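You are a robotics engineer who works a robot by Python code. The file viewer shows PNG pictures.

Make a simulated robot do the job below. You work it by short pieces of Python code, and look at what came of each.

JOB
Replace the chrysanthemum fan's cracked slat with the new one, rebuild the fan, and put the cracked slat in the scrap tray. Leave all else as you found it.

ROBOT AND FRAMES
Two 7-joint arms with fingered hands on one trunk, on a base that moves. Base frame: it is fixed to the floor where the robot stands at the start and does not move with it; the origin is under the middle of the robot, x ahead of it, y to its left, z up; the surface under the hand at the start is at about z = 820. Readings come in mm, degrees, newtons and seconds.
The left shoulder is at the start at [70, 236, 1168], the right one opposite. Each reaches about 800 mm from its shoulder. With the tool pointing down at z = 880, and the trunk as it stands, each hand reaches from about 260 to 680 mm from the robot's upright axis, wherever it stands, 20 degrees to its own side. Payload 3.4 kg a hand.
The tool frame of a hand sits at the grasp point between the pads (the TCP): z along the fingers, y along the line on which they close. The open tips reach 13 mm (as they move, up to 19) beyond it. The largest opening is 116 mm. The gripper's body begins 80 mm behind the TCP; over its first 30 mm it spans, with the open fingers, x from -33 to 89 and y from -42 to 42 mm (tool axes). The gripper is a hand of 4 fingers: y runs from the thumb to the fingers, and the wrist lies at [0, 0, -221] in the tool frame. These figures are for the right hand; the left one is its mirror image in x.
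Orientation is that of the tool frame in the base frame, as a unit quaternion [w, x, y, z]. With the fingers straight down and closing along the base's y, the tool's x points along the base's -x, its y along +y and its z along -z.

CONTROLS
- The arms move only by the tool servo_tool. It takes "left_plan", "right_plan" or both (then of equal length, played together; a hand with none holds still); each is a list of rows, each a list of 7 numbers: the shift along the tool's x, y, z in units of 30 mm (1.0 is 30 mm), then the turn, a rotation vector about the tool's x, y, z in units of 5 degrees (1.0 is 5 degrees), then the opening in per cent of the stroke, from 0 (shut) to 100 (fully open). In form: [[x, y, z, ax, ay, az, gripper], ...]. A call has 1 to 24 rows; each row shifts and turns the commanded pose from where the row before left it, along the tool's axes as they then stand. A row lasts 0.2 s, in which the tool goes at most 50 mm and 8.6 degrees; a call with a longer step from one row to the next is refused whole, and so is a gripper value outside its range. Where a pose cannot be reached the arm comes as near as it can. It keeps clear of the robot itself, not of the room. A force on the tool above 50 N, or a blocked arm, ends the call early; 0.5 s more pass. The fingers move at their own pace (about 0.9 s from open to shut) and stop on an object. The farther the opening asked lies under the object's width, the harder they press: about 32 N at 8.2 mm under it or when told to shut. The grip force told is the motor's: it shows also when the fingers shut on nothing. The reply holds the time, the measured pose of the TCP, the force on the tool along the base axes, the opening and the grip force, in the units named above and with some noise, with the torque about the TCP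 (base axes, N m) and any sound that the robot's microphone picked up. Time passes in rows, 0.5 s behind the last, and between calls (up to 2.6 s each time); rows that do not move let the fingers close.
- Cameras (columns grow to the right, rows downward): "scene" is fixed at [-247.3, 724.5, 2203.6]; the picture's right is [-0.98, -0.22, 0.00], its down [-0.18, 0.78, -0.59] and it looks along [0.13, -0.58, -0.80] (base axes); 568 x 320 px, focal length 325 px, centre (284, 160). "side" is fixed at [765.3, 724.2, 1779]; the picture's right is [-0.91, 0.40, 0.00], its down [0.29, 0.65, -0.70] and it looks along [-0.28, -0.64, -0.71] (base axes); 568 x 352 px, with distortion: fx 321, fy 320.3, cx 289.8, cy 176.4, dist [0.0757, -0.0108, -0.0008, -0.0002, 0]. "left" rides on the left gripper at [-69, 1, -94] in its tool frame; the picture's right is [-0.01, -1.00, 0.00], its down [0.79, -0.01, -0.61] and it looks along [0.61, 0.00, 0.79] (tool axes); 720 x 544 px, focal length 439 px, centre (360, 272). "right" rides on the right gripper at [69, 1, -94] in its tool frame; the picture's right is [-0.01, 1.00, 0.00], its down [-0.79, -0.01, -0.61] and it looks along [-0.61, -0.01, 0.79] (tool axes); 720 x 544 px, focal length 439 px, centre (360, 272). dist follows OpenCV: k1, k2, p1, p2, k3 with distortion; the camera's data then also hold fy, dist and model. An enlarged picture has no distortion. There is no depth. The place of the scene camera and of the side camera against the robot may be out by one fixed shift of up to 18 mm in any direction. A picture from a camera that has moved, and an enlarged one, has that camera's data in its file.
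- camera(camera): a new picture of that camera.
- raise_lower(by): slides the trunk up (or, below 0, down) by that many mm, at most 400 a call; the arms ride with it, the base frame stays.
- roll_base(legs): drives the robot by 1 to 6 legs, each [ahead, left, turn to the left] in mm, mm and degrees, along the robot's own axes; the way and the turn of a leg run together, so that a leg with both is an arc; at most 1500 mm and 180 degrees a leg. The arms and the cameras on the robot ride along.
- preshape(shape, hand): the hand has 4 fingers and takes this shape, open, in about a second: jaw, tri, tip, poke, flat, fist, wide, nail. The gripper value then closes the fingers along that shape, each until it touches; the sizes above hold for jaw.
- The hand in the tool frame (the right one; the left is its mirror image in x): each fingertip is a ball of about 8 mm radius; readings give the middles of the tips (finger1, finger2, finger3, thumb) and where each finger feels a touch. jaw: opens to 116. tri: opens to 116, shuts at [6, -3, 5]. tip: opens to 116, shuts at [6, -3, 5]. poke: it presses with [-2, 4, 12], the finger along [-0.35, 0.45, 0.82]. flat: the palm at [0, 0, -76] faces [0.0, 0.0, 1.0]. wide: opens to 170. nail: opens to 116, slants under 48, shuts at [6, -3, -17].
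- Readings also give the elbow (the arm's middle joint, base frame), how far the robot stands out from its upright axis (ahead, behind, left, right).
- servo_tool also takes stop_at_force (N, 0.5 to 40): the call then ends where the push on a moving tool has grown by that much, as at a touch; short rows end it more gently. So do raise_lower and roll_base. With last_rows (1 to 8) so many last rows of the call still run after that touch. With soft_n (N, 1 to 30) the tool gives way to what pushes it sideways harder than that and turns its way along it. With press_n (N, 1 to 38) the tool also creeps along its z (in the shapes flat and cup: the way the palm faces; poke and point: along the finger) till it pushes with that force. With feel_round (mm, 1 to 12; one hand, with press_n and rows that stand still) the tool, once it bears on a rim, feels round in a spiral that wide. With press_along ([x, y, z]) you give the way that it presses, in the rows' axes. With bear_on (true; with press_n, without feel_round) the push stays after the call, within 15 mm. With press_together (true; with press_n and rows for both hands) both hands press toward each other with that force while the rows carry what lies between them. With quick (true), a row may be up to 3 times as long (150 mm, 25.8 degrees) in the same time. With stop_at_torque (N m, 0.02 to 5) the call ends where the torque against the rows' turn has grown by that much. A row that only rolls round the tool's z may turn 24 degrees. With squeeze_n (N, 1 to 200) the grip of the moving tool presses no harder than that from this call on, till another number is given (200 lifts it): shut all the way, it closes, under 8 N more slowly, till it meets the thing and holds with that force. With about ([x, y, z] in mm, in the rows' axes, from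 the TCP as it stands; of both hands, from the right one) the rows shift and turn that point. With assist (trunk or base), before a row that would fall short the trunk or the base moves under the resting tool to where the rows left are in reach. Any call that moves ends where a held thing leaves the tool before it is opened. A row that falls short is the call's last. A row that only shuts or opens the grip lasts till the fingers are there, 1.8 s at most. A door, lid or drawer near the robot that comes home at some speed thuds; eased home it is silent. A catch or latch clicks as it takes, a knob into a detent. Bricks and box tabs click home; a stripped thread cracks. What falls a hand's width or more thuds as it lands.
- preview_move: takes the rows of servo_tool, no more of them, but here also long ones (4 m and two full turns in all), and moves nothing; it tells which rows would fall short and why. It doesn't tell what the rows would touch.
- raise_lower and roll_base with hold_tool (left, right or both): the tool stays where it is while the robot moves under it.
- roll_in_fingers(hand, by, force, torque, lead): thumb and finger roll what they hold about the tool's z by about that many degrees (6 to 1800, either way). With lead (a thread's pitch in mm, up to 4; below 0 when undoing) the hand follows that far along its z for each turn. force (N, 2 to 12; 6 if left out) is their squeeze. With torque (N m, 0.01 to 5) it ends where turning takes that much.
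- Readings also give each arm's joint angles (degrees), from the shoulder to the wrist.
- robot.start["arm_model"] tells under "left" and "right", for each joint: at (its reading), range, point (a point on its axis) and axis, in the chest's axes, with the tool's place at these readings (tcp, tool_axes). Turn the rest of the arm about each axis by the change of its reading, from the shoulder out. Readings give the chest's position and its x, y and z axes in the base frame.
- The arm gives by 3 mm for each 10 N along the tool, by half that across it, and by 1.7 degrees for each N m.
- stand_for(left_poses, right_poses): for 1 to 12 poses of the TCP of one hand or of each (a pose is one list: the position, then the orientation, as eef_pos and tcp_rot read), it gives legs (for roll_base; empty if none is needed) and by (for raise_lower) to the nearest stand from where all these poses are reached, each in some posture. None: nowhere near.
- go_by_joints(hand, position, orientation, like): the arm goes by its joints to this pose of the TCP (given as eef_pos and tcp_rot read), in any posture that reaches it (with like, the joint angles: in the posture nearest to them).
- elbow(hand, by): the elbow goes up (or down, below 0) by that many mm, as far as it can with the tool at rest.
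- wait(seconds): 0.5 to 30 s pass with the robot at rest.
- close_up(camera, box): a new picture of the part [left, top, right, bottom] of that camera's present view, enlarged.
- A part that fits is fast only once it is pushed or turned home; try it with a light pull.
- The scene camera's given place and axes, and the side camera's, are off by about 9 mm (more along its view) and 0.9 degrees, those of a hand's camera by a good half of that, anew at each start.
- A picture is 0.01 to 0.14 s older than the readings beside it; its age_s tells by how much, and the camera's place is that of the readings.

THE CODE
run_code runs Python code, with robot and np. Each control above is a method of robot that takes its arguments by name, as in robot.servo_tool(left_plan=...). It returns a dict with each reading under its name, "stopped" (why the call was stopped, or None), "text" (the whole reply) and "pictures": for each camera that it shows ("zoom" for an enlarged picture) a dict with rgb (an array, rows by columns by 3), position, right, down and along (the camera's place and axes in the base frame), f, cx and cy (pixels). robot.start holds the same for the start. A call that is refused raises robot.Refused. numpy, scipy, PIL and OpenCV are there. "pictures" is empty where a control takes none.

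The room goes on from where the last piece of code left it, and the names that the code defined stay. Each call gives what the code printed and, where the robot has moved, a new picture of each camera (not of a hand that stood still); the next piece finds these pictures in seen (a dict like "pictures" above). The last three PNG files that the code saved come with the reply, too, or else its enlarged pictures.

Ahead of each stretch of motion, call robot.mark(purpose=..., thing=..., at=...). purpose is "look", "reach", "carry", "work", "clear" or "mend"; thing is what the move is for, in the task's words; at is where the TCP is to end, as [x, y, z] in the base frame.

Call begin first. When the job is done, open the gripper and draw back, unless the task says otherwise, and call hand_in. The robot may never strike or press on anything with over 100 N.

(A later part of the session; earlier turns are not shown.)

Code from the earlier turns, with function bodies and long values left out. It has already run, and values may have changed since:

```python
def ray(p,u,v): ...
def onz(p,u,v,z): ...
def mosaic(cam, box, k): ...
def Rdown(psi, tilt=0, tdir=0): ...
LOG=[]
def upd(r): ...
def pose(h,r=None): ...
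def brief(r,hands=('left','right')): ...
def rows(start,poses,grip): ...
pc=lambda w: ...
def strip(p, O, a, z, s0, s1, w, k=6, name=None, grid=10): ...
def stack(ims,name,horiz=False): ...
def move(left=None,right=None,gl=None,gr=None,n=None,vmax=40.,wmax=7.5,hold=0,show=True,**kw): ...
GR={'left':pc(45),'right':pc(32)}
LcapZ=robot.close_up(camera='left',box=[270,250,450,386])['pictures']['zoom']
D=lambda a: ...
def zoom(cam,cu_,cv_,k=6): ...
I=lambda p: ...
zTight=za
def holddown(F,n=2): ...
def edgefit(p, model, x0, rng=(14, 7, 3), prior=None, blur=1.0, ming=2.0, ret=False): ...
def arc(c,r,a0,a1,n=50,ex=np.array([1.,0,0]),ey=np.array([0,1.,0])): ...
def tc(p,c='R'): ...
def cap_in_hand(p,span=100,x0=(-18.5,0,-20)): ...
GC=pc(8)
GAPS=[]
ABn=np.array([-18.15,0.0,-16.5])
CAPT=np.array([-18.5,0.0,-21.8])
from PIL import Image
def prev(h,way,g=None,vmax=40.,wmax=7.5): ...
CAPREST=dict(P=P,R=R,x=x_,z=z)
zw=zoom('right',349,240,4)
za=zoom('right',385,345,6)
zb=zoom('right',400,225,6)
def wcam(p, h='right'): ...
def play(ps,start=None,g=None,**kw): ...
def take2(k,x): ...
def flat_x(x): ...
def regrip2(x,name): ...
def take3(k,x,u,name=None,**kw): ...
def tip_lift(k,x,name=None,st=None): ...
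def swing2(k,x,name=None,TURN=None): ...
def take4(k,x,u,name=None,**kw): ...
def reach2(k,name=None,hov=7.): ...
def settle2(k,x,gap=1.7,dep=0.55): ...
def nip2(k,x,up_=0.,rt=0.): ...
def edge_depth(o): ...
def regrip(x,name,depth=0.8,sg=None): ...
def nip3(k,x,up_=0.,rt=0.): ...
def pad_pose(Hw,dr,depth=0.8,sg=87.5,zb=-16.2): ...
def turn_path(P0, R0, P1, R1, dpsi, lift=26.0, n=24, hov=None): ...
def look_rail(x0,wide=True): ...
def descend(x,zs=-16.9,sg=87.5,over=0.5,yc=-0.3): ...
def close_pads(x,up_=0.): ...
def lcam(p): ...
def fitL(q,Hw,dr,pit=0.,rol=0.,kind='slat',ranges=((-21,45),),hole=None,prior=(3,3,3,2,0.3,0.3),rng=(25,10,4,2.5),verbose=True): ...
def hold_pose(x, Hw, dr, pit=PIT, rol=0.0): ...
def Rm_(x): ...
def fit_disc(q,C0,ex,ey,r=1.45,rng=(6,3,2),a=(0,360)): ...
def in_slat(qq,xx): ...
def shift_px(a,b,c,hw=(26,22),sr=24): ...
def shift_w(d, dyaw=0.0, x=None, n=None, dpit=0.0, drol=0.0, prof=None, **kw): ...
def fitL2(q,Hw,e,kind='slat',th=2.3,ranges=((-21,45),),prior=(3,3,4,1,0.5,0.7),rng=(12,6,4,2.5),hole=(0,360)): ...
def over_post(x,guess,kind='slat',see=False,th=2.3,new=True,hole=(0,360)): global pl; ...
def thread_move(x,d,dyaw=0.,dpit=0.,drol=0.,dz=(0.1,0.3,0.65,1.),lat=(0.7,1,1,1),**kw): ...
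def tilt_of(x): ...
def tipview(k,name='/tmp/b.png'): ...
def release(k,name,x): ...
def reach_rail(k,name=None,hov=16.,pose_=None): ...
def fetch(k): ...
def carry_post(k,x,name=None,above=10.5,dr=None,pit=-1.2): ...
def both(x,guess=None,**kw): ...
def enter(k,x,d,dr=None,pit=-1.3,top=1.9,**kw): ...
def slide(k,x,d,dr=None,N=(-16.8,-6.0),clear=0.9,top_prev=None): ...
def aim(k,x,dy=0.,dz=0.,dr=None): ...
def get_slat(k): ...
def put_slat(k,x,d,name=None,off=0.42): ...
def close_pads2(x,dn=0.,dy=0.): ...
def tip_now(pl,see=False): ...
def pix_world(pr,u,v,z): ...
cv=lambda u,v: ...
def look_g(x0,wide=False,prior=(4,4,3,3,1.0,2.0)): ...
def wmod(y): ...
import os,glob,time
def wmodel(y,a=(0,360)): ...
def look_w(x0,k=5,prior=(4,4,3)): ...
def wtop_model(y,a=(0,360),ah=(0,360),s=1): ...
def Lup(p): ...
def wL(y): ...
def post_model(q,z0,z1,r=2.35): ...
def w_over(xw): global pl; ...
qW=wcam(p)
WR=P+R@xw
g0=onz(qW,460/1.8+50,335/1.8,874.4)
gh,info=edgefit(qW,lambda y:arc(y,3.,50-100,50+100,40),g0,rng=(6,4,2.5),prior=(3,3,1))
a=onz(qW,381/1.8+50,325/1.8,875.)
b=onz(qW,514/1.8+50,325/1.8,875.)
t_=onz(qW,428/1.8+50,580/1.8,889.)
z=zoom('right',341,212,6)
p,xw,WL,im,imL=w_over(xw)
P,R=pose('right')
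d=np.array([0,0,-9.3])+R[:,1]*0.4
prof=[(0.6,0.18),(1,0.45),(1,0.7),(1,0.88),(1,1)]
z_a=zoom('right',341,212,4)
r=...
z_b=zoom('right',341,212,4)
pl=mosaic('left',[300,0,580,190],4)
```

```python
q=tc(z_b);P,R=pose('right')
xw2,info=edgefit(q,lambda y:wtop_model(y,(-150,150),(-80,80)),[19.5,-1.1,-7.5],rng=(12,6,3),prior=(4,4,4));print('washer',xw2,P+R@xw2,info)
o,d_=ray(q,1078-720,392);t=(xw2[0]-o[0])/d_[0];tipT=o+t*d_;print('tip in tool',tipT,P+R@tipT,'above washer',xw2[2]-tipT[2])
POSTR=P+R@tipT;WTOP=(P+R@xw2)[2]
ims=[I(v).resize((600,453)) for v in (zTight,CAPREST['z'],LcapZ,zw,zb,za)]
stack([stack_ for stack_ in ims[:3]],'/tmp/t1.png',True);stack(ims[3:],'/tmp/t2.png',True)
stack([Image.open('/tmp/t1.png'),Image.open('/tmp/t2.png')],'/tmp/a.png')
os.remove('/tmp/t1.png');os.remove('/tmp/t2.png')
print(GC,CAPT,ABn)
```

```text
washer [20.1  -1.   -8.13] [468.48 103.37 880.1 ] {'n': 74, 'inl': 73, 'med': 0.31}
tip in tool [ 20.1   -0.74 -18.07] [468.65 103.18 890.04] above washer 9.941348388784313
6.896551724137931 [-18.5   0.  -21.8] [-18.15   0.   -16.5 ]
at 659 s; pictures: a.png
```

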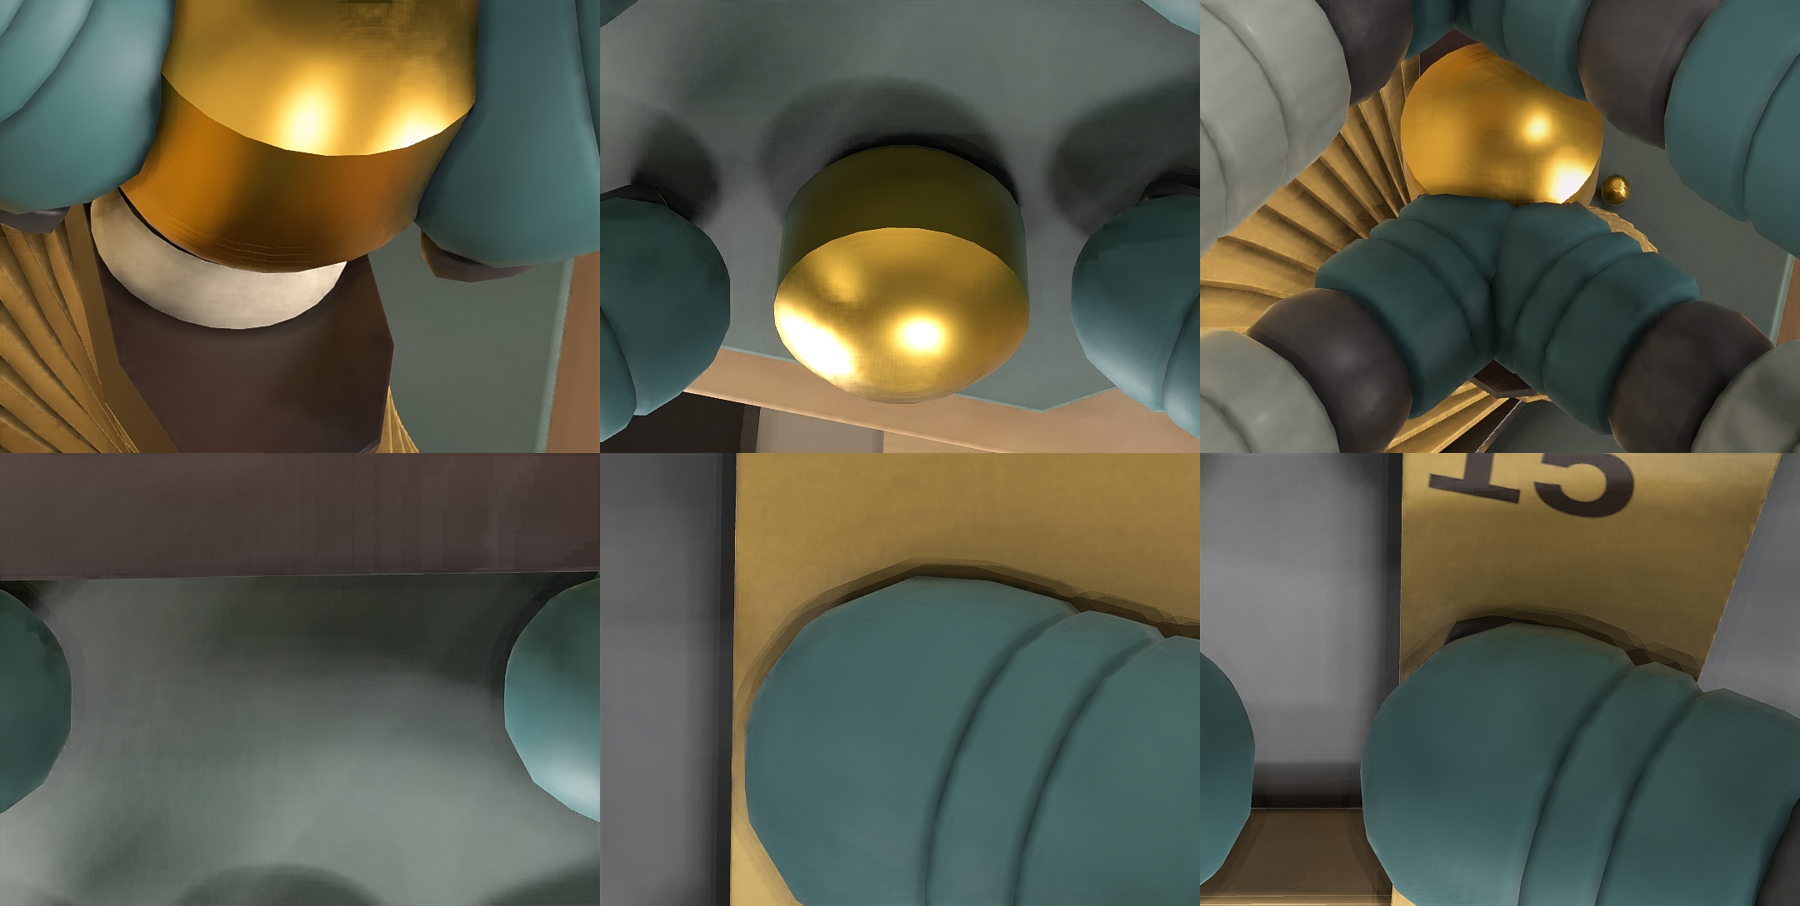

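```python
last=None
for i,r in enumerate(LOG):
    PL,RL=pose('left',r);b=r.get('robot x, y, heading')
    if last is None or np.linalg.norm(PL-last)>2.5:
        print(i,'t%.0f'%r['t'],PL,r['left_tcp_rot'],r['left_wrist_force'],r['left_grip_width'],r['left_shape'],r.get('left_touch'),b);last=PL
r=LOG[50];print(r['left_touch'],r['left_fingertips'],r['left_tcp_rot'],r['left_joint angles'],r['chest position'])
print(len(GAPS),[g[0] for g in GAPS],GAPS[0][1]['position'])
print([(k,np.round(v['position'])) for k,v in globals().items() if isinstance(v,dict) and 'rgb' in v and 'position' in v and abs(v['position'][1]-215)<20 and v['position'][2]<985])
```

```text
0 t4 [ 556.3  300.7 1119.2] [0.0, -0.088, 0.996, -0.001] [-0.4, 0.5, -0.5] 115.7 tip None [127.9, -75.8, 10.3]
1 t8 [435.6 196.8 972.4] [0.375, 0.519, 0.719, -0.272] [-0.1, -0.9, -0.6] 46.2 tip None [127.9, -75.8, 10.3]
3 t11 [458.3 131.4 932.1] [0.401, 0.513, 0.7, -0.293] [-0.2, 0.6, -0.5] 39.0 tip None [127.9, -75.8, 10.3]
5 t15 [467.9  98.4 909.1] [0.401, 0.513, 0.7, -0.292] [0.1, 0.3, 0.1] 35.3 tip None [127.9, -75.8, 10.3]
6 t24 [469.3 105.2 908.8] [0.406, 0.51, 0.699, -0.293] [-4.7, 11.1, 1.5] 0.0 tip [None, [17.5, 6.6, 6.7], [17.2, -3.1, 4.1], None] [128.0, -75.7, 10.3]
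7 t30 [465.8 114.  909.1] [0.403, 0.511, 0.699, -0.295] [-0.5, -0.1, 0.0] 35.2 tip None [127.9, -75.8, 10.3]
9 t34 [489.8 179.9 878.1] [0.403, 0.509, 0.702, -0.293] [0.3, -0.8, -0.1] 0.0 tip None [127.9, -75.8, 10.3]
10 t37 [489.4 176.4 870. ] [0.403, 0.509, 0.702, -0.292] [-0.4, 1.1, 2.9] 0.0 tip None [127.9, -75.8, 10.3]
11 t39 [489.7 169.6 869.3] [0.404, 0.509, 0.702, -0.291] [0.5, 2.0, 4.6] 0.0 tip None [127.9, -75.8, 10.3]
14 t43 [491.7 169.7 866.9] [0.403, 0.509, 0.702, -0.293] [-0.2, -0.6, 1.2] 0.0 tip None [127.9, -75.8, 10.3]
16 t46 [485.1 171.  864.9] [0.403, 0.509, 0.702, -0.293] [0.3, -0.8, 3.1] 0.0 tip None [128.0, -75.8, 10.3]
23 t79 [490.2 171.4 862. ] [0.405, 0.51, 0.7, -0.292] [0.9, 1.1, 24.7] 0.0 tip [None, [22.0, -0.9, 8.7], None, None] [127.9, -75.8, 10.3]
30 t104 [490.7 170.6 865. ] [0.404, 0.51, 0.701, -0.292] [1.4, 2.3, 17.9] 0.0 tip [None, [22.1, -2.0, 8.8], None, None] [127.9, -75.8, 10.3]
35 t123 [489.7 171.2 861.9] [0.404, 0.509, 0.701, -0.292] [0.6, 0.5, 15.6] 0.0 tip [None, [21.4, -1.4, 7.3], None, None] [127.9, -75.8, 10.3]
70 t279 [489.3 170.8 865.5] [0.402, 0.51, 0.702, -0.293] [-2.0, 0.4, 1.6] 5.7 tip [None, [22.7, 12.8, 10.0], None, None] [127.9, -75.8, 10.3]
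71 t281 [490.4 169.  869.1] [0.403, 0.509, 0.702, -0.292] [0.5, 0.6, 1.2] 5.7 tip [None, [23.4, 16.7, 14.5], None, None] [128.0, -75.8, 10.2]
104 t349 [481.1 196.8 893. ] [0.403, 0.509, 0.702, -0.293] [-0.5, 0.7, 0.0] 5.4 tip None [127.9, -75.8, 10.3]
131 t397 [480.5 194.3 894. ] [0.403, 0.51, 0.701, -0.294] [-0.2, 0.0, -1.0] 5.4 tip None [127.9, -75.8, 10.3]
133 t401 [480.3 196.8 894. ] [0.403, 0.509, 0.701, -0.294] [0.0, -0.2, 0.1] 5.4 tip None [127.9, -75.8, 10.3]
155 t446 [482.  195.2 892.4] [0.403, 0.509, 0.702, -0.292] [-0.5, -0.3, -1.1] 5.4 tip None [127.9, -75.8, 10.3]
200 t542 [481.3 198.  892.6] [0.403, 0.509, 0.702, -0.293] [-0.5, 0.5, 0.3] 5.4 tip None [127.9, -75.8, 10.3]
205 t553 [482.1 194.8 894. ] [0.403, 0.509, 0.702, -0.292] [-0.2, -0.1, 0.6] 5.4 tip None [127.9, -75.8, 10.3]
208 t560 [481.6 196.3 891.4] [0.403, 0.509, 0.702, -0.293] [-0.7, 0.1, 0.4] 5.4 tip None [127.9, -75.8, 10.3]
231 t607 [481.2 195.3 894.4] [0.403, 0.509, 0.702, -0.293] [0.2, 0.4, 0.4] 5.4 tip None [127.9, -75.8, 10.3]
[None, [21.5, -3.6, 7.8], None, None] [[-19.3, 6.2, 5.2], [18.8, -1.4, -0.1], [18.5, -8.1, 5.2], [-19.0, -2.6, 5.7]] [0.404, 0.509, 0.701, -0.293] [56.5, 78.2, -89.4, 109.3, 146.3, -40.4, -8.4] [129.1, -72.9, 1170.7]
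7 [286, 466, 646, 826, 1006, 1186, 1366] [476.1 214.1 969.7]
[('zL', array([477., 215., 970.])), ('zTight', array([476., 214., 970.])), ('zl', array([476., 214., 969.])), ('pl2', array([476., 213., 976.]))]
at 659 s; pictures: none, as the robot has not moved
```

```python
pf=robot.camera(camera='left')['pictures']['left'];qf=Lup(pf) 
pf2=mosaic('left',[200,120,520,400],3);qf=Lup(pf2)
RL=pose('left')[1]
def ltips(T): return np.array([T+RL@np.array(a) for a in ([19,8,5],[19,-8,5],[-19,8,5],[-19,-8,5])])
tp=ltips(np.array([489.5,171,866.]));print(tp)
im=strip(qf,[467.7,98.4],76.,838.,0,130,30,k=7)
im2=strip(wcam(mosaic('right',[200,0,480,200],3)),POSTR,76.,838.,0,130,30,k=7)
stack([im,im2,I(pf2)],'/tmp/a.png')
e=D(76);n=D(166)
for t_ in list(tp)+[np.array([487,174.7,838.9])]: v=t_-[467.7,98.4,0];print((v@e).round(1),(v@n).round(1),t_[2].round(1))
```

```text
[[495.46 178.46 847.06]
 [480.25 173.5  847.08]
 [501.43 160.28 879.89]
 [486.22 155.32 879.91]]
84.4 -7.6 847.1
75.9 6.0 847.1
68.2 -17.8 879.9
59.7 -4.2 879.9
78.7 -0.3 838.9
at 659 s; pictures: a.png
```

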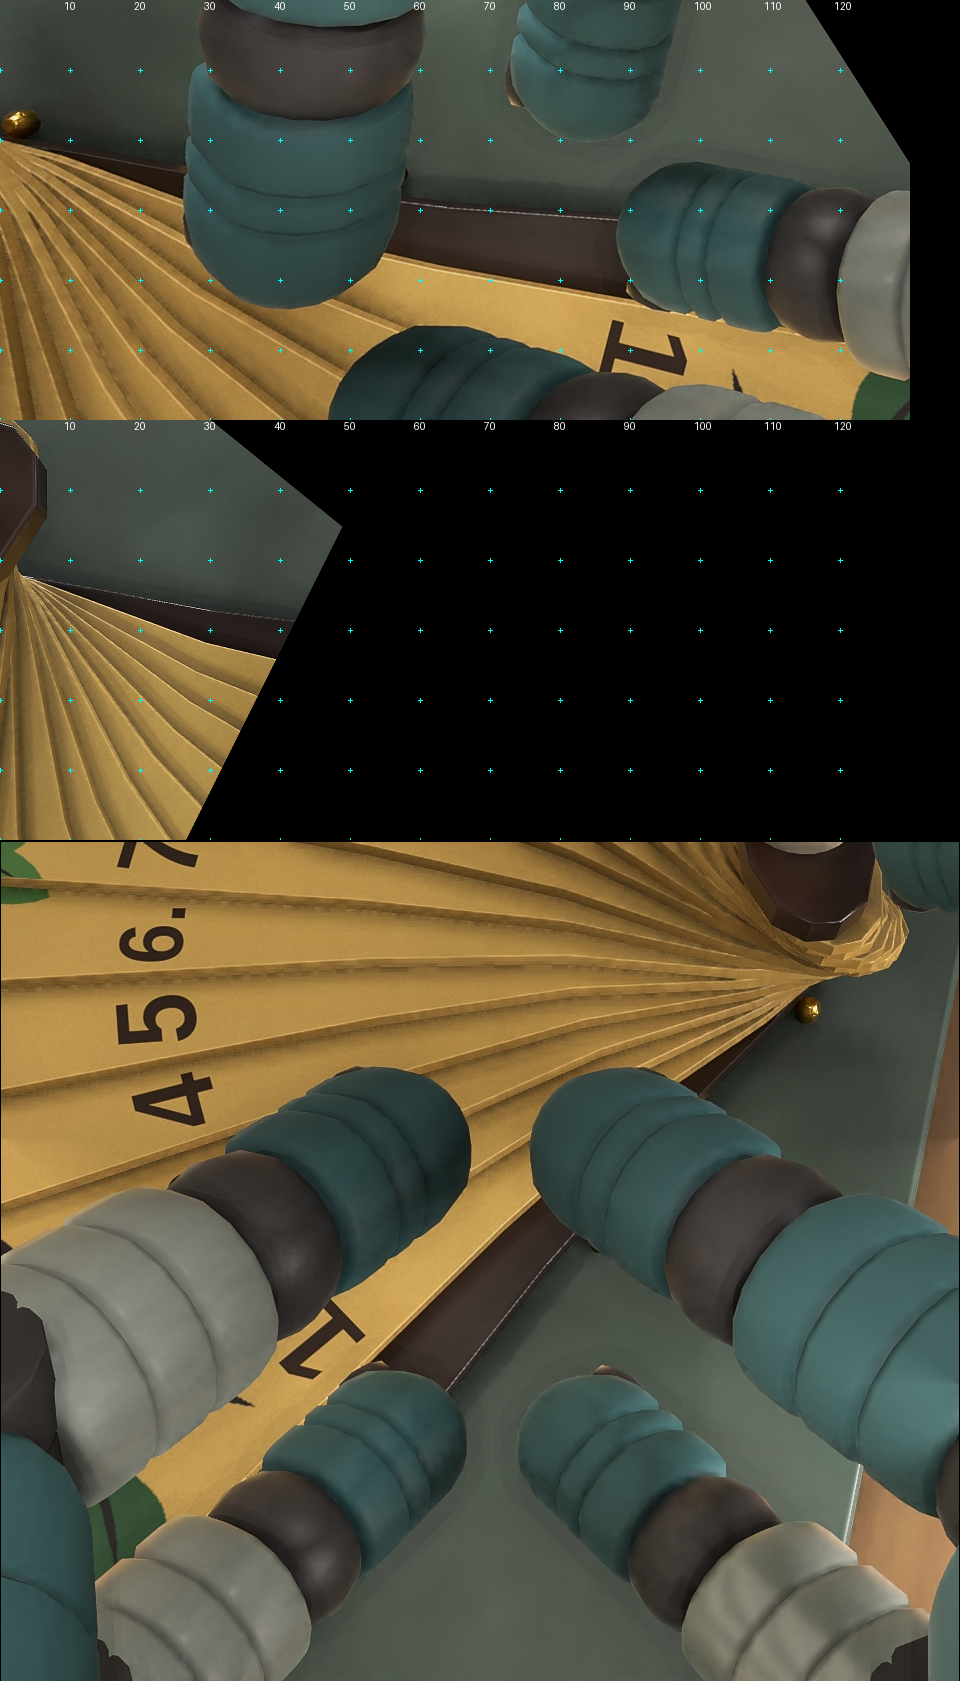

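```python
P,R=pose('right');PL,RL=pose('left')
Rc=Rdown(20);CAPW=CAPREST['P']+CAPREST['R']@CAPREST['x'];Pc=CAPW-Rc@np.array([-18.5,0,0]);Pc[2]=850
wayR=[(P+[0,0,22],R),(np.r_[P[:2]*0.4+Pc[:2]*0.6,894],Rdown(30)),(np.r_[Pc[:2],882],Rc),(Pc,Rc)]
PL1=np.array([488.,171.5,872.5]);wayL=[(np.array([485.,181,886]),RL),(PL1,RL)]
prev('right',wayR,vmax=28);prev('left',wayL)
robot.mark(purpose='reach',thing='cap (left hand: lower guard, to steady the fan)',at=Pc.tolist())
r=move(right=wayR,left=wayL,gl=0.,vmax=28)
def look_cap(x0,span=100):
    p=mosaic('right',[260,200,440,440],4);x,info,im=cap_in_hand(p,span,x0);P,R=pose('right');print('cap in tool',x,'world',P+R@x,info);return p,x,info,im
P,R=pose('right');p,xc,info,im=look_cap(R.T@(CAPW-P));print(CAPW)
stack([im,I(mosaic('left',[240,20,600,420],2.4))],'/tmp/a.png',True)
```

```text
10 every row is in reach
right fingertips at the last pose, as now bent (base frame): [[504.0, -83.0, 867.0], [468.0, -96.0, 868.0], [453.0, -55.0, 868.0], [489.0, -42.0, 867.0]]
2 every row is in reach
left fingertips at the last pose, as now bent (base frame): [[503.0, 162.0, 886.0], [497.0, 180.0, 853.0], [477.0, 173.0, 853.0], [483.0, 155.0, 886.0]]
t 661.1 stopped None
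  left [489.9 171.2 871.9] yaw 108.18 z [0.267, -0.822, -0.504] F [-1.3, -1.2, -0.3] T [-0.03, 0.01, -0.03] w 0.1 g 6.1
    tips [[-19.1, 5.9, 5.3], [17.5, 5.1, 4.4], [19.3, -6.1, 4.7], [-19.1, -4.8, 3.5]] q [56.1, 79.6, -87.4, 110.9, 145.2, -41.1, -6.3]
  right [476.4 -69.3 852. ] yaw 20.15 z [-0.003, -0.005, -1.0] F [-0.1, 0.3, 0.1] T [0.04, 0.04, 0.02] w 27.8 g 0.0
    tips [[19.4, 21.8, -16.4], [-19.0, 21.4, -17.4], [-19.4, -22.1, -18.5], [18.9, -21.8, -16.8]] q [71.7, 32.5, -91.0, 120.1, -108.8, 88.6, -12.1]
  | left joints allow a turn about the tool's z of: [170.0, -180.0]
  | right joints allow a turn about the tool's z of: [200.0, -160.0]
cap in tool [-16.5   -0.03   6.16] world [460.88 -74.98 845.92] {'n': 50, 'inl': 50, 'med': 0.2}
[461.4  -75.52 844.15]
at 661 s; pictures: scene, right, left, side, a.png
```

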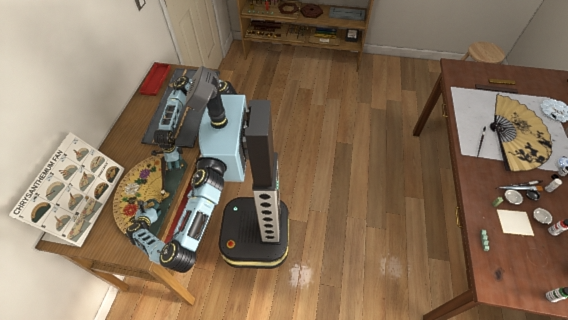

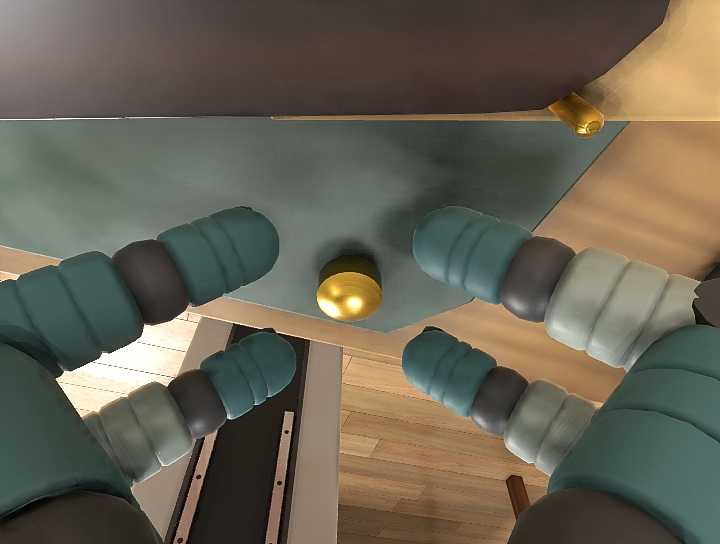

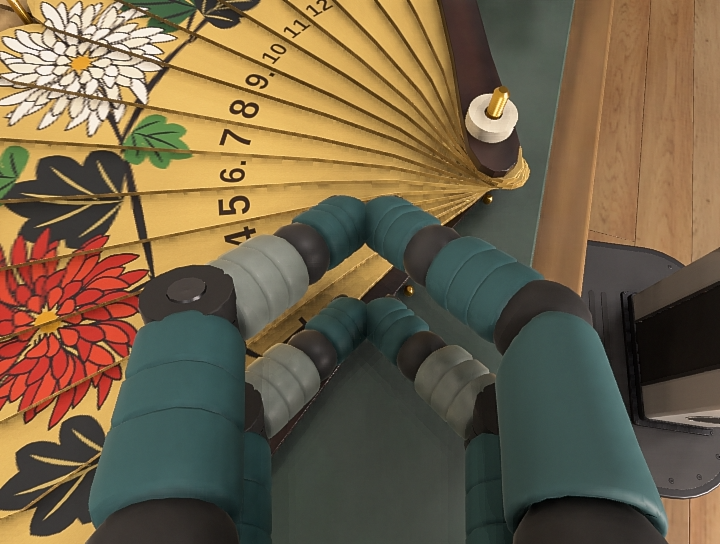

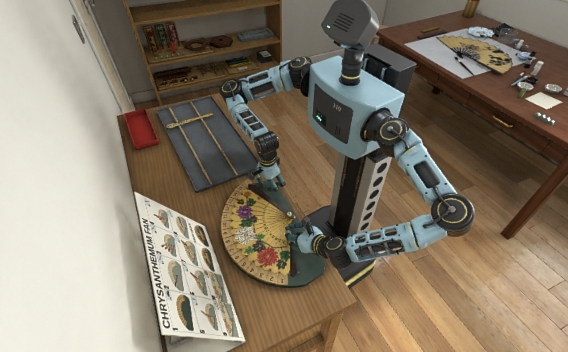

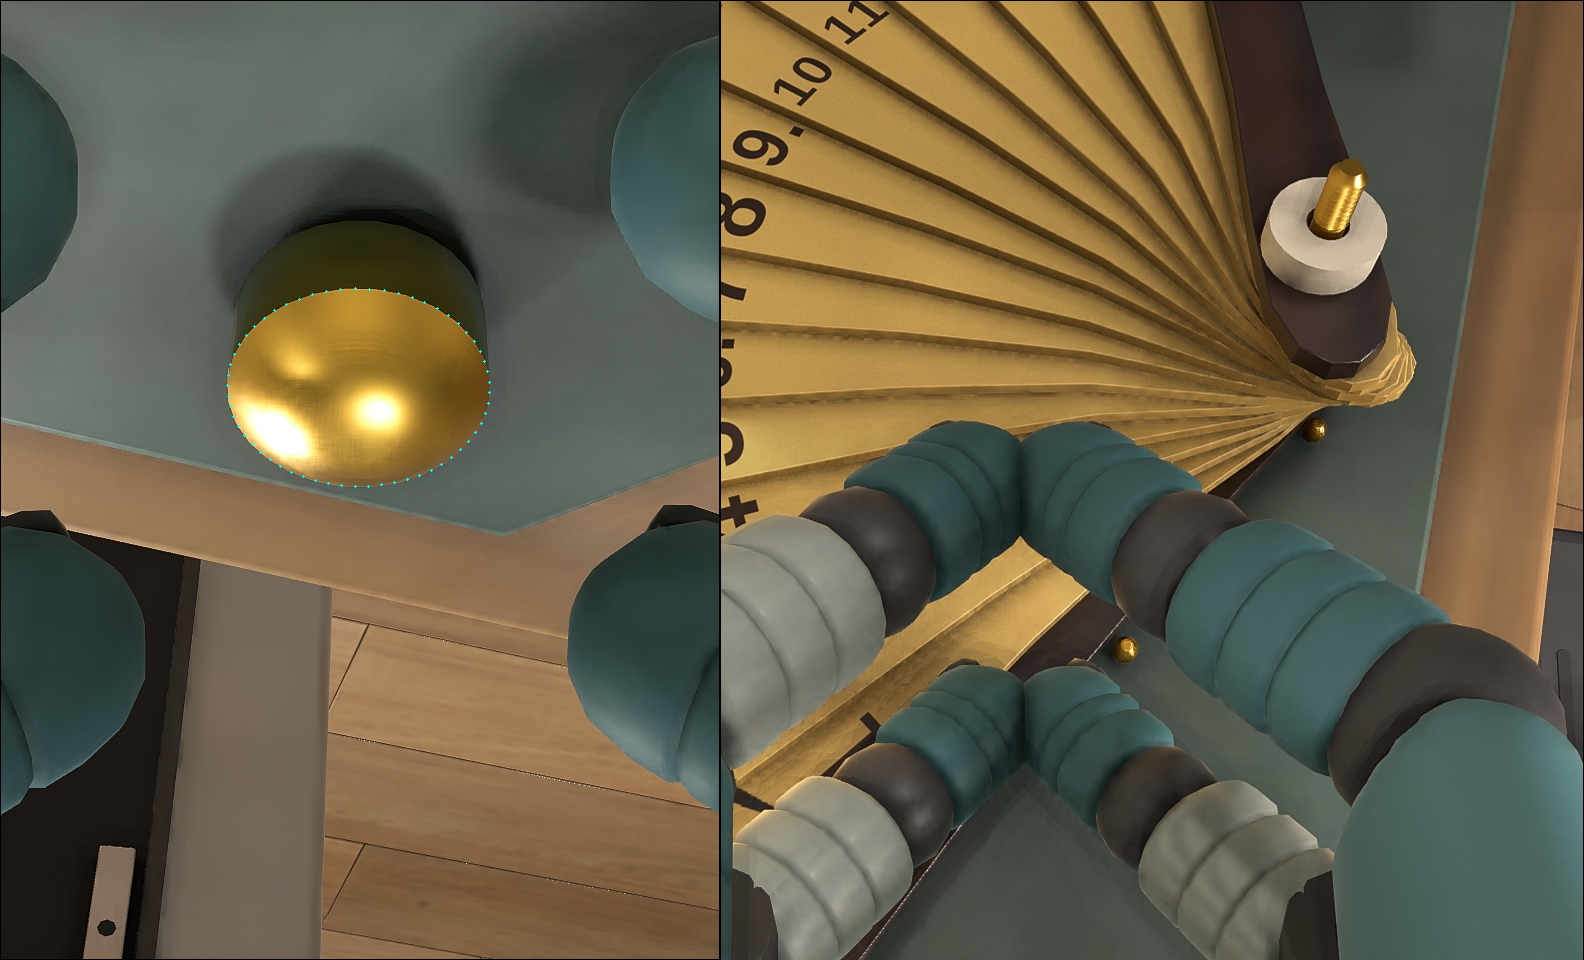

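```python
P,R=pose('right');PL,RL=pose('left');want=np.array([-18.6,-0.1,-18.4]);d=xc-want
robot.mark(purpose='reach',thing='cap',at=(P+R@d).tolist())
prof=[(0.5,0.18),(1,0.45),(1,0.7),(1,0.87),(1,0.96),(1,1)];dl=RL.T@np.array([-1.5,0.3,-5.0])
rp=rows((np.zeros(3),np.eye(3)),[(np.r_[d[:2]*a,d[2]*b],np.eye(3)) for a,b in prof],GR['right'])
lp=rows((np.zeros(3),np.eye(3)),[(dl*b,np.eye(3)) for a,b in prof],0.)
r=upd(robot.servo_tool(right_plan=rp,left_plan=lp));brief(r)
p,xc,info,im=look_cap(want)
stack([im,I(mosaic('left',[240,20,600,420],2.4))],'/tmp/a.png',True)
```

```text
t 662.7 stopped None
  left [486.2 171.6 866.8] yaw 108.07 z [0.264, -0.823, -0.504] F [-0.1, 0.9, 0.6] T [-0.01, 0.0, 0.01] w 0.1 g 6.3
    tips [[-19.1, 5.9, 5.3], [17.5, 5.1, 4.4], [19.3, -6.1, 4.7], [-19.1, -4.8, 3.5]] q [55.3, 79.6, -87.5, 110.7, 145.5, -40.8, -7.3]
  right [479.8 -69.3 827.7] yaw 20.15 z [-0.001, -0.004, -1.0] F [-0.4, 0.5, 0.7] T [0.01, 0.02, 0.01] w 27.8 g 0.2
    tips [[19.4, 21.8, -16.4], [-19.0, 21.4, -17.4], [-19.4, -22.1, -18.5], [18.9, -21.8, -16.8]] q [69.6, 32.0, -93.0, 117.5, -111.8, 86.1, -13.3]
  | left joints allow a turn about the tool's z of: [170.0, -190.0]
  | right joints allow a turn about the tool's z of: [200.0, -160.0]
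cap in tool [-19.92  -0.41 -17.97] world [460.98 -75.7  845.73] {'n': 50, 'inl': 50, 'med': 0.23}
at 663 s; pictures: scene, right, left, side, a.png
```

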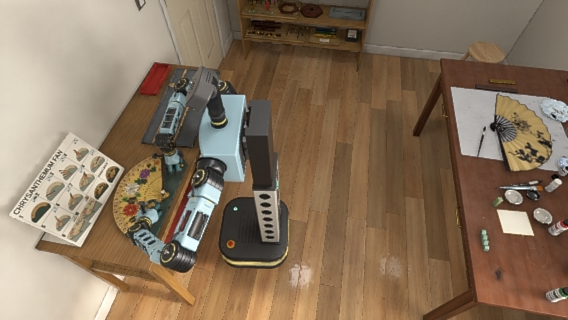

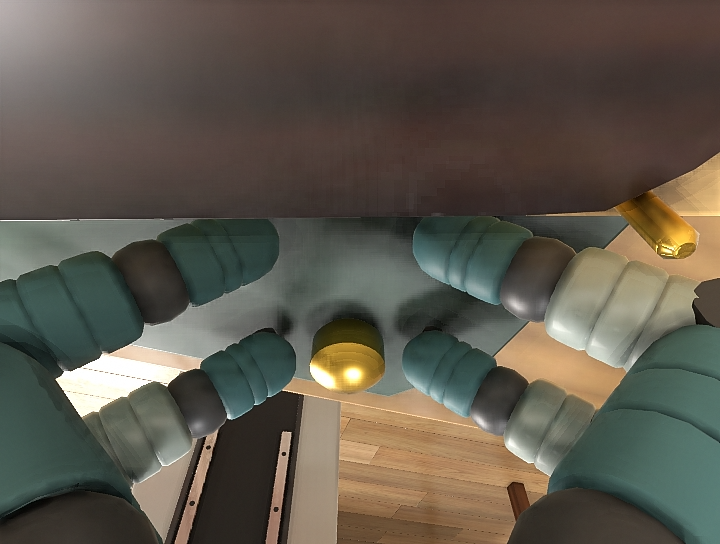

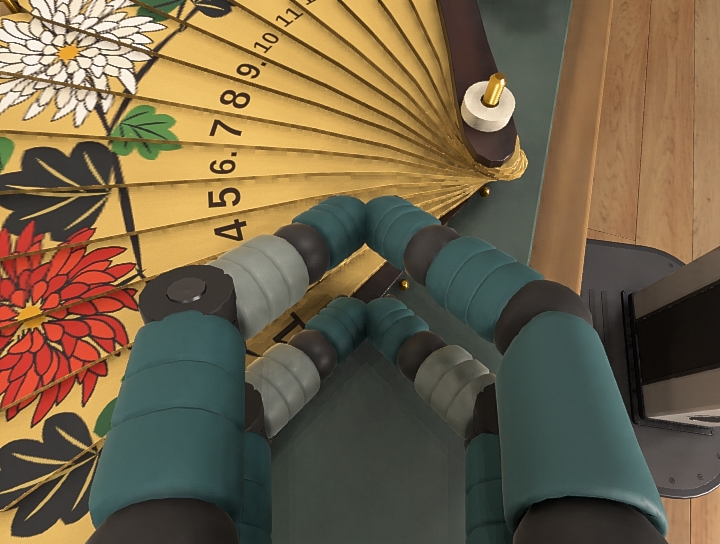

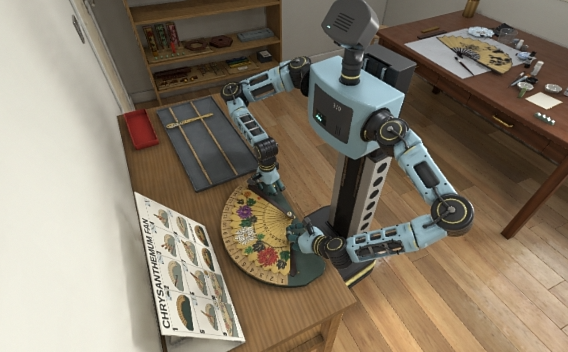

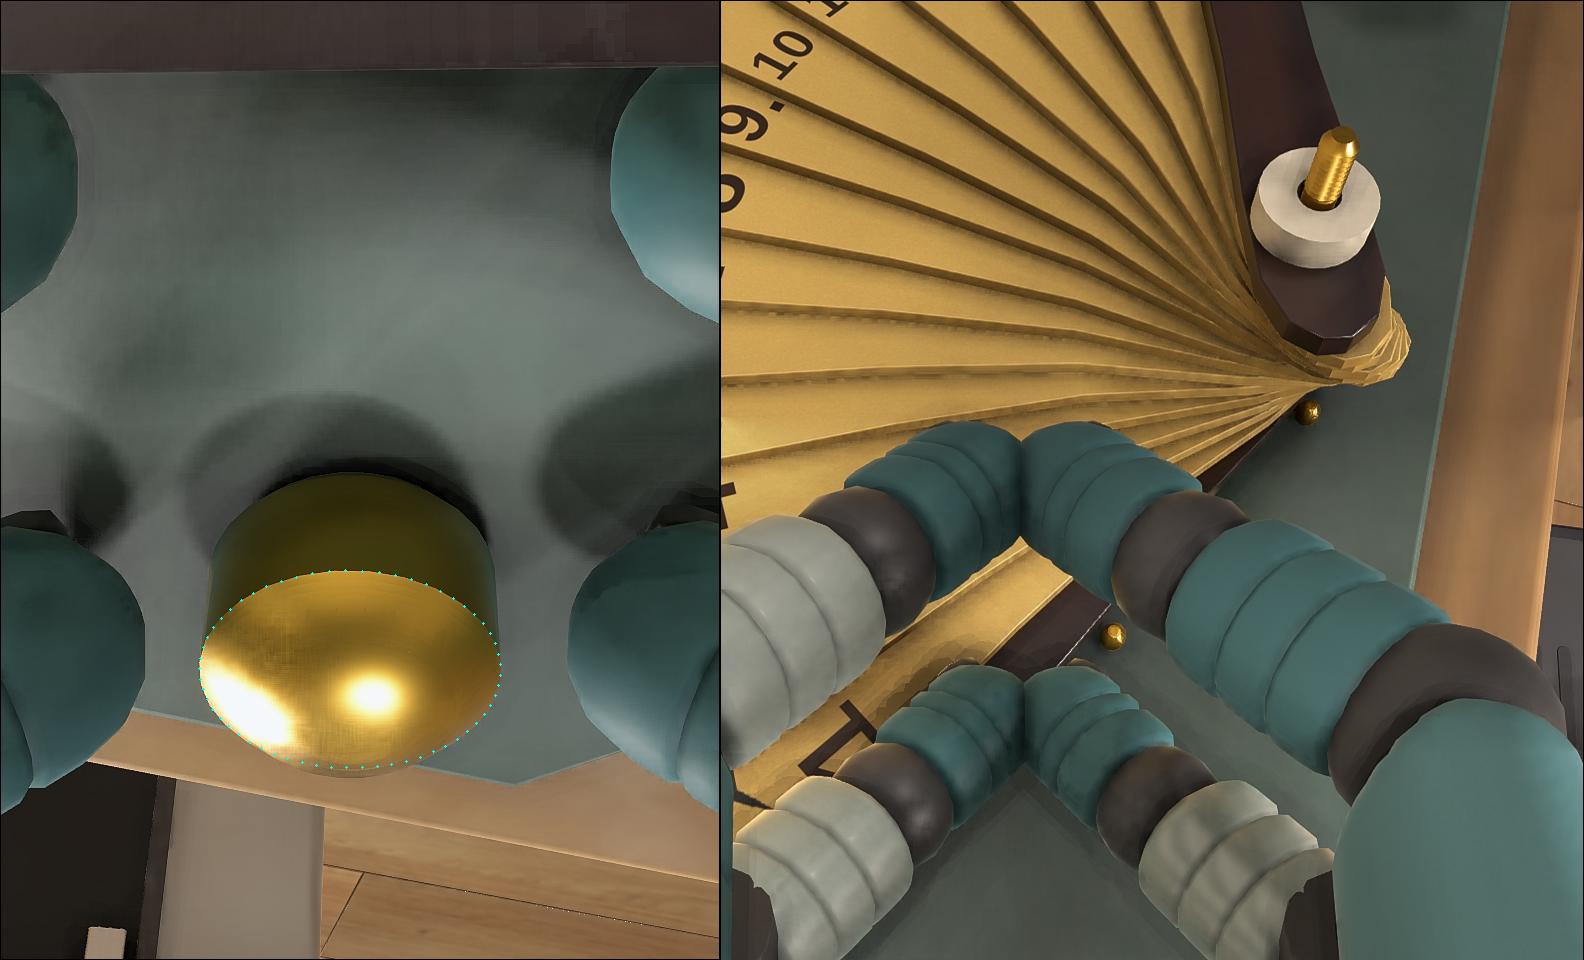

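```python
P,R=pose('right')
robot.mark(purpose='reach',thing='cap: grip',at=(P+R@np.array([-1.2,0,1.2])).tolist())
g=GR['right']
r=upd(robot.servo_tool(right_plan=[[-1.1/30,-0.2/30,0.8/30,0,0,0,g],[0]*6+[g],[0]*6+[g]],press_n=1.5));brief(r,('right',))
p,xc,info,im=look_cap([-18.8,-0.2,-19.])
im.save('/tmp/a.png')
```

```text
t 663.4 stopped None
  right [478.1 -68.5 825.4] yaw 20.15 z [-0.002, -0.002, -1.0] F [0.7, 0.7, 1.1] T [0.0, -0.02, -0.01] w 27.9 g 0.1
    tips [[19.4, 21.8, -18.4], [-19.0, 21.4, -17.4], [-19.4, -22.1, -18.5], [19.3, -21.5, -17.6]] q [69.5, 31.9, -93.2, 117.5, -112.0, 86.0, -13.1]
  | left_mean force: [0.02, 0.09, 0.28]
  | right_mean force: [0.31, 0.06, 1.42]
  | right_touch: [[20.3, 20.4, -8.3], -, -, [21.4, -20.4, -7.2]]
  | right joints allow a turn about the tool's z of: [200.0, -160.0]
cap in tool [-19.12   0.5  -19.09] world [460.35 -75.51 844.53] {'n': 50, 'inl': 50, 'med': 0.25}
at 663 s; pictures: scene, side, a.png
```

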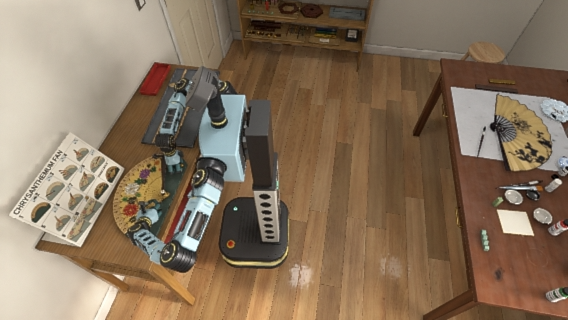

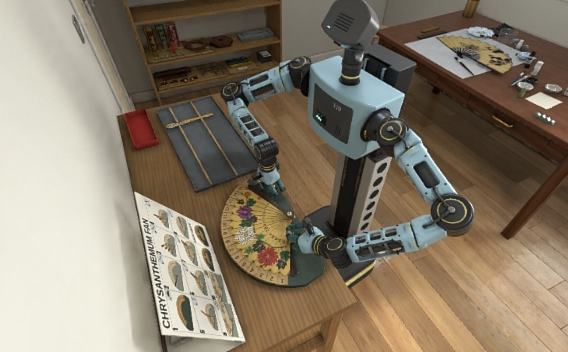

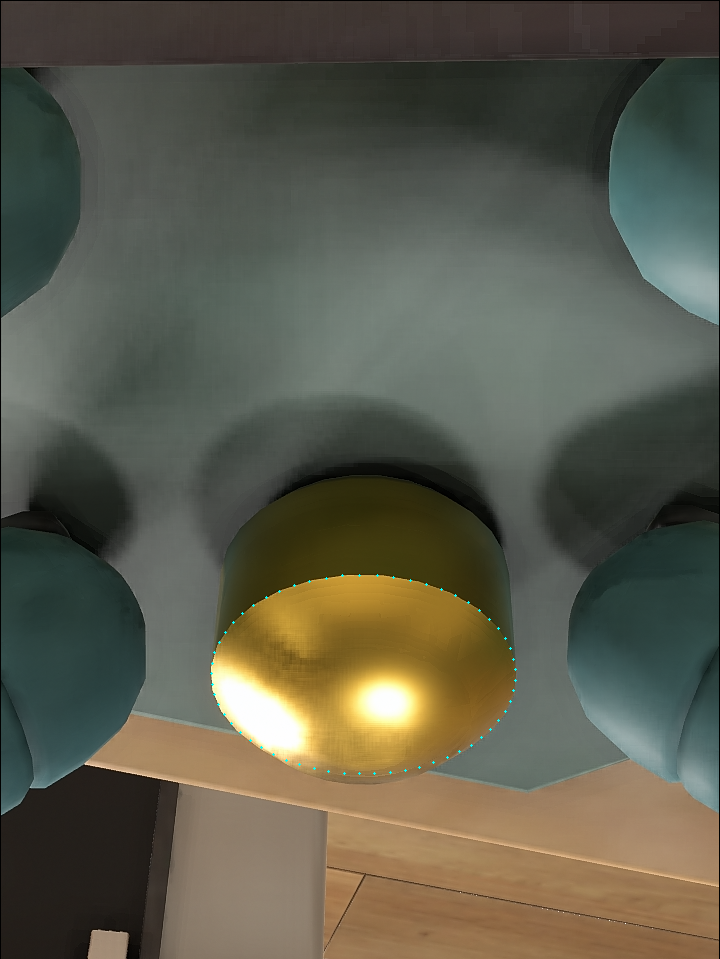

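```python
r=upd(robot.servo_tool(right_plan=[[0]*6+[GC]]*3,squeeze_n=12));GR['right']=GC;brief(r,('right',))
p,xc,info,im=look_cap([-18.8,0,-19.],span=60)
PL,RL=pose('left')
robot.mark(purpose='work',thing='lower guard: hold the fan down with the left hand',at=(PL-[0,0,3]).tolist())
r=holddown(8,n=4);brief(r,('left',))
stack([im,I(mosaic('left',[240,20,600,420],2.4))],'/tmp/a.png',True)
```

```text
t 664.7 stopped None
  right [479.  -68.5 824.8] yaw 20.15 z [-0.001, -0.004, -1.0] F [-0.3, -0.2, 0.2] T [0.02, 0.01, -0.04] w 12.0 g 12.2
    tips [[18.7, 4.8, -23.5], [-18.8, 14.8, -18.9], [-18.6, -14.6, -19.3], [18.8, -10.5, -21.8]] q [69.4, 31.9, -93.2, 117.5, -112.1, 85.9, -13.1]
  | left_mean force: [-0.03, -0.17, -0.01]
  | right_mean force: [0.13, 0.35, 0.88]
  | right_touch: [-, [-19.0, 9.9, -19.1], [-19.8, -8.8, -18.9], -]
  | right joints allow a turn about the tool's z of: [200.0, -160.0]
cap in tool [-18.57  -0.08 -21.52] world [461.57 -74.73 846.37] {'n': 50, 'inl': 49, 'med': 0.18}
t 665.6 stopped None
  left [487.6 170.7 864.6] yaw 107.75 z [0.269, -0.821, -0.503] F [0.6, -0.1, 11.1] T [-0.04, -0.07, -0.01] w 0.1 g 6.4
    tips [[-19.1, 5.9, 5.3], [19.1, 5.6, 4.5], [19.3, -6.1, 4.7], [-19.1, -4.8, 3.5]] q [54.8, 79.1, -87.4, 110.0, 145.9, -40.7, -8.2]
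  | left_mean force: [0.16, -0.04, 3.85]
  | left_still pressing with: 8
  | left_touch: [-, [21.4, 2.5, 10.0], -, -]
  | right_mean force: [0.11, 0.04, -0.26]
  | right_touch: [-, [-19.0, 8.5, -19.4], [-18.9, -9.1, -19.3], -]
  | left joints allow a turn about the tool's z of: [170.0, -190.0]
at 666 s; pictures: scene, right, side, a.png
```

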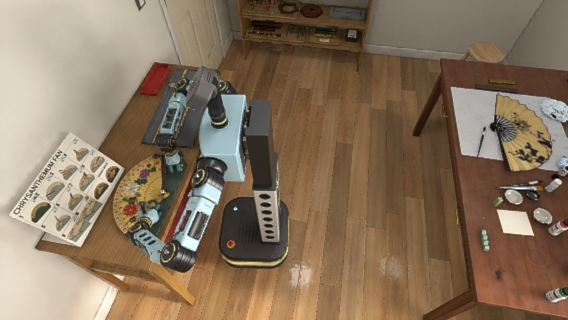

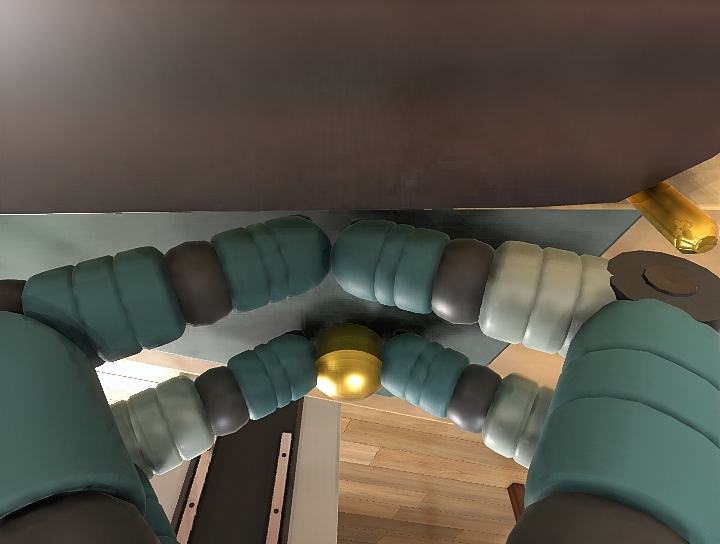

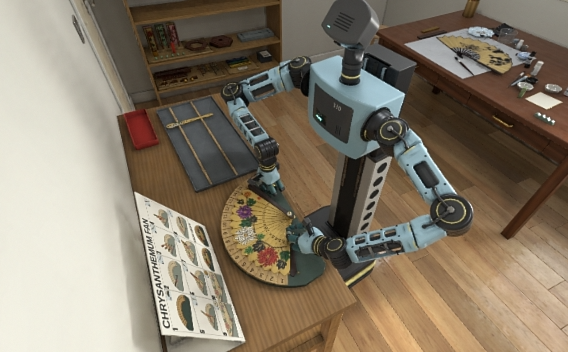

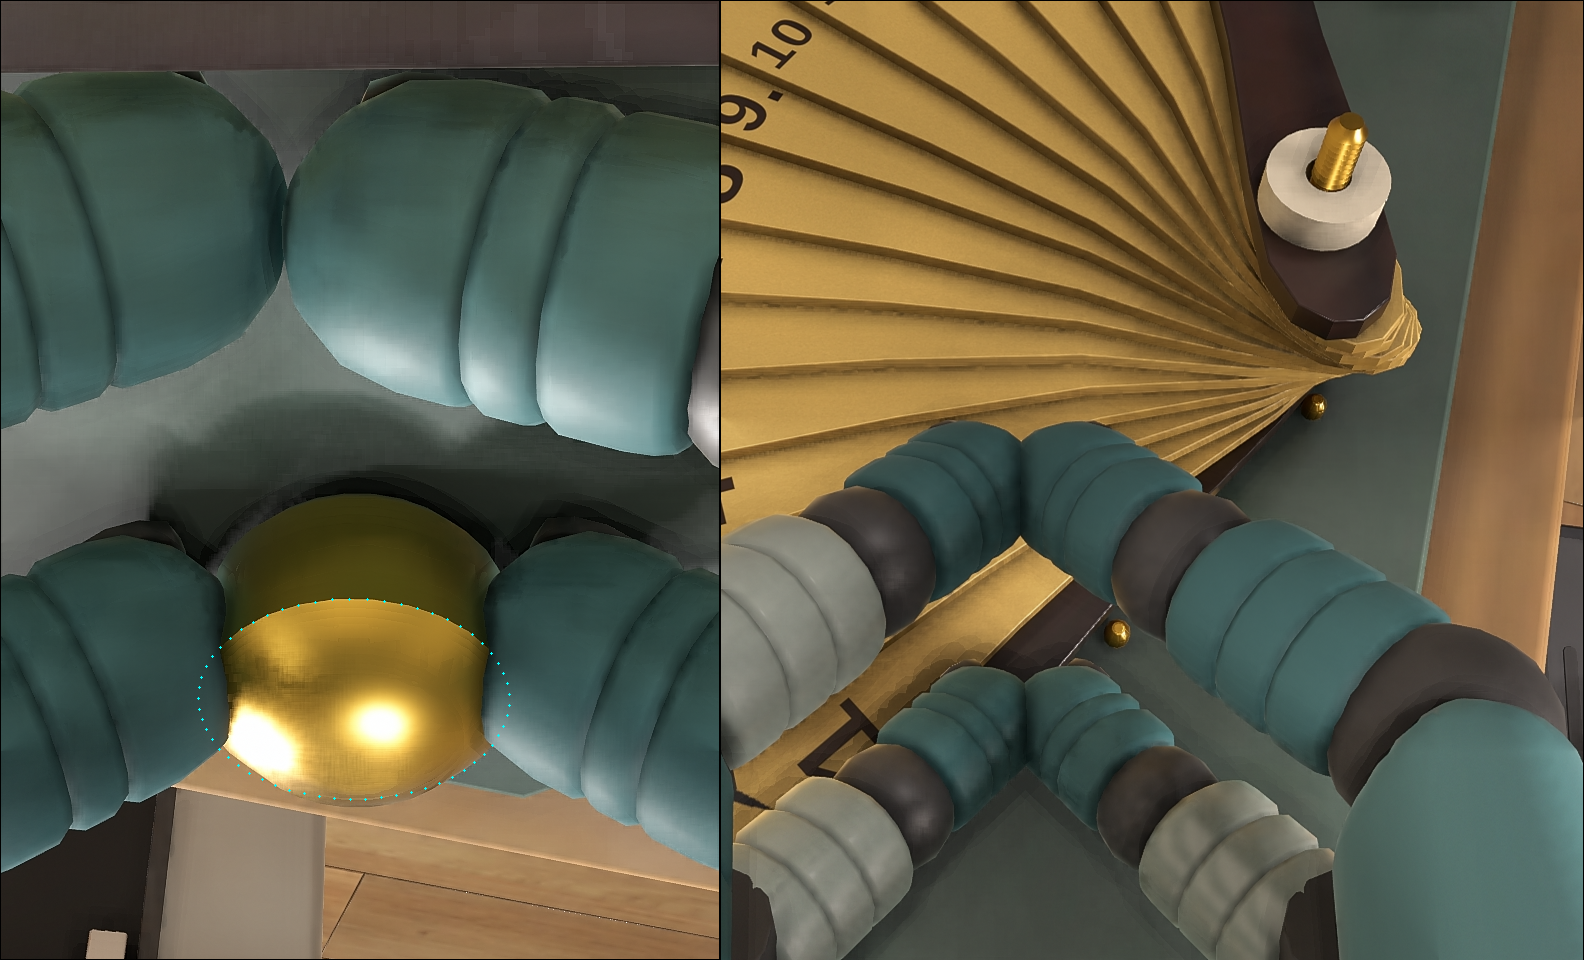

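```python
P,R=pose('right');R1=Rdown(27);T1=np.array([467.6,104.3,917.5]);P1=T1-R1@xc
way=[(P+[0,0,14],R),(P+[-1,3,58],R),(np.r_[P[:2]*0.5+P1[:2]*0.5,P1[2]+1],Rdown(24)),(P1,R1)]
robot.mark(purpose='carry',thing='cap',at=P1.tolist())
r=move(right=way,vmax=22,wmax=6);print(r['left_wrist_force'],r['left_eef_pos'])
p,xc,info,im=look_cap(xc,span=60);pl=mosaic('left',[400,0,600,200],4);stack([im,I(pl)],'/tmp/a.png',True)
```

```text
t 668.8 stopped None
  right [487.6 112.9 895.2] yaw 26.96 z [0.0, 0.0, -1.0] F [0.5, 0.1, 1.0] T [-0.01, 0.0, 0.02] w 11.9 g 11.7
    tips [[18.7, 4.8, -23.5], [-18.8, 14.8, -18.9], [-18.6, -14.6, -19.3], [18.8, -10.5, -21.8]] q [77.9, -5.5, -87.3, 80.8, -102.6, 91.8, -20.9]
  | left_still pressing with: 8
  | left_touch: [-, [21.2, 3.0, 10.3], -, -]
  | right_touch: [-, [-18.6, 8.7, -18.2], [-18.4, -8.7, -19.4], -]
  | right joints allow a turn about the tool's z of: [200.0, -150.0]
[0.7, -1.6, 8.3] [487.7, 170.9, 864.6]
cap in tool [-18.46  -0.07 -21.69] world [471.11 104.6  916.89] {'n': 50, 'inl': 47, 'med': 0.19}
at 669 s; pictures: scene, right, side, a.png
```

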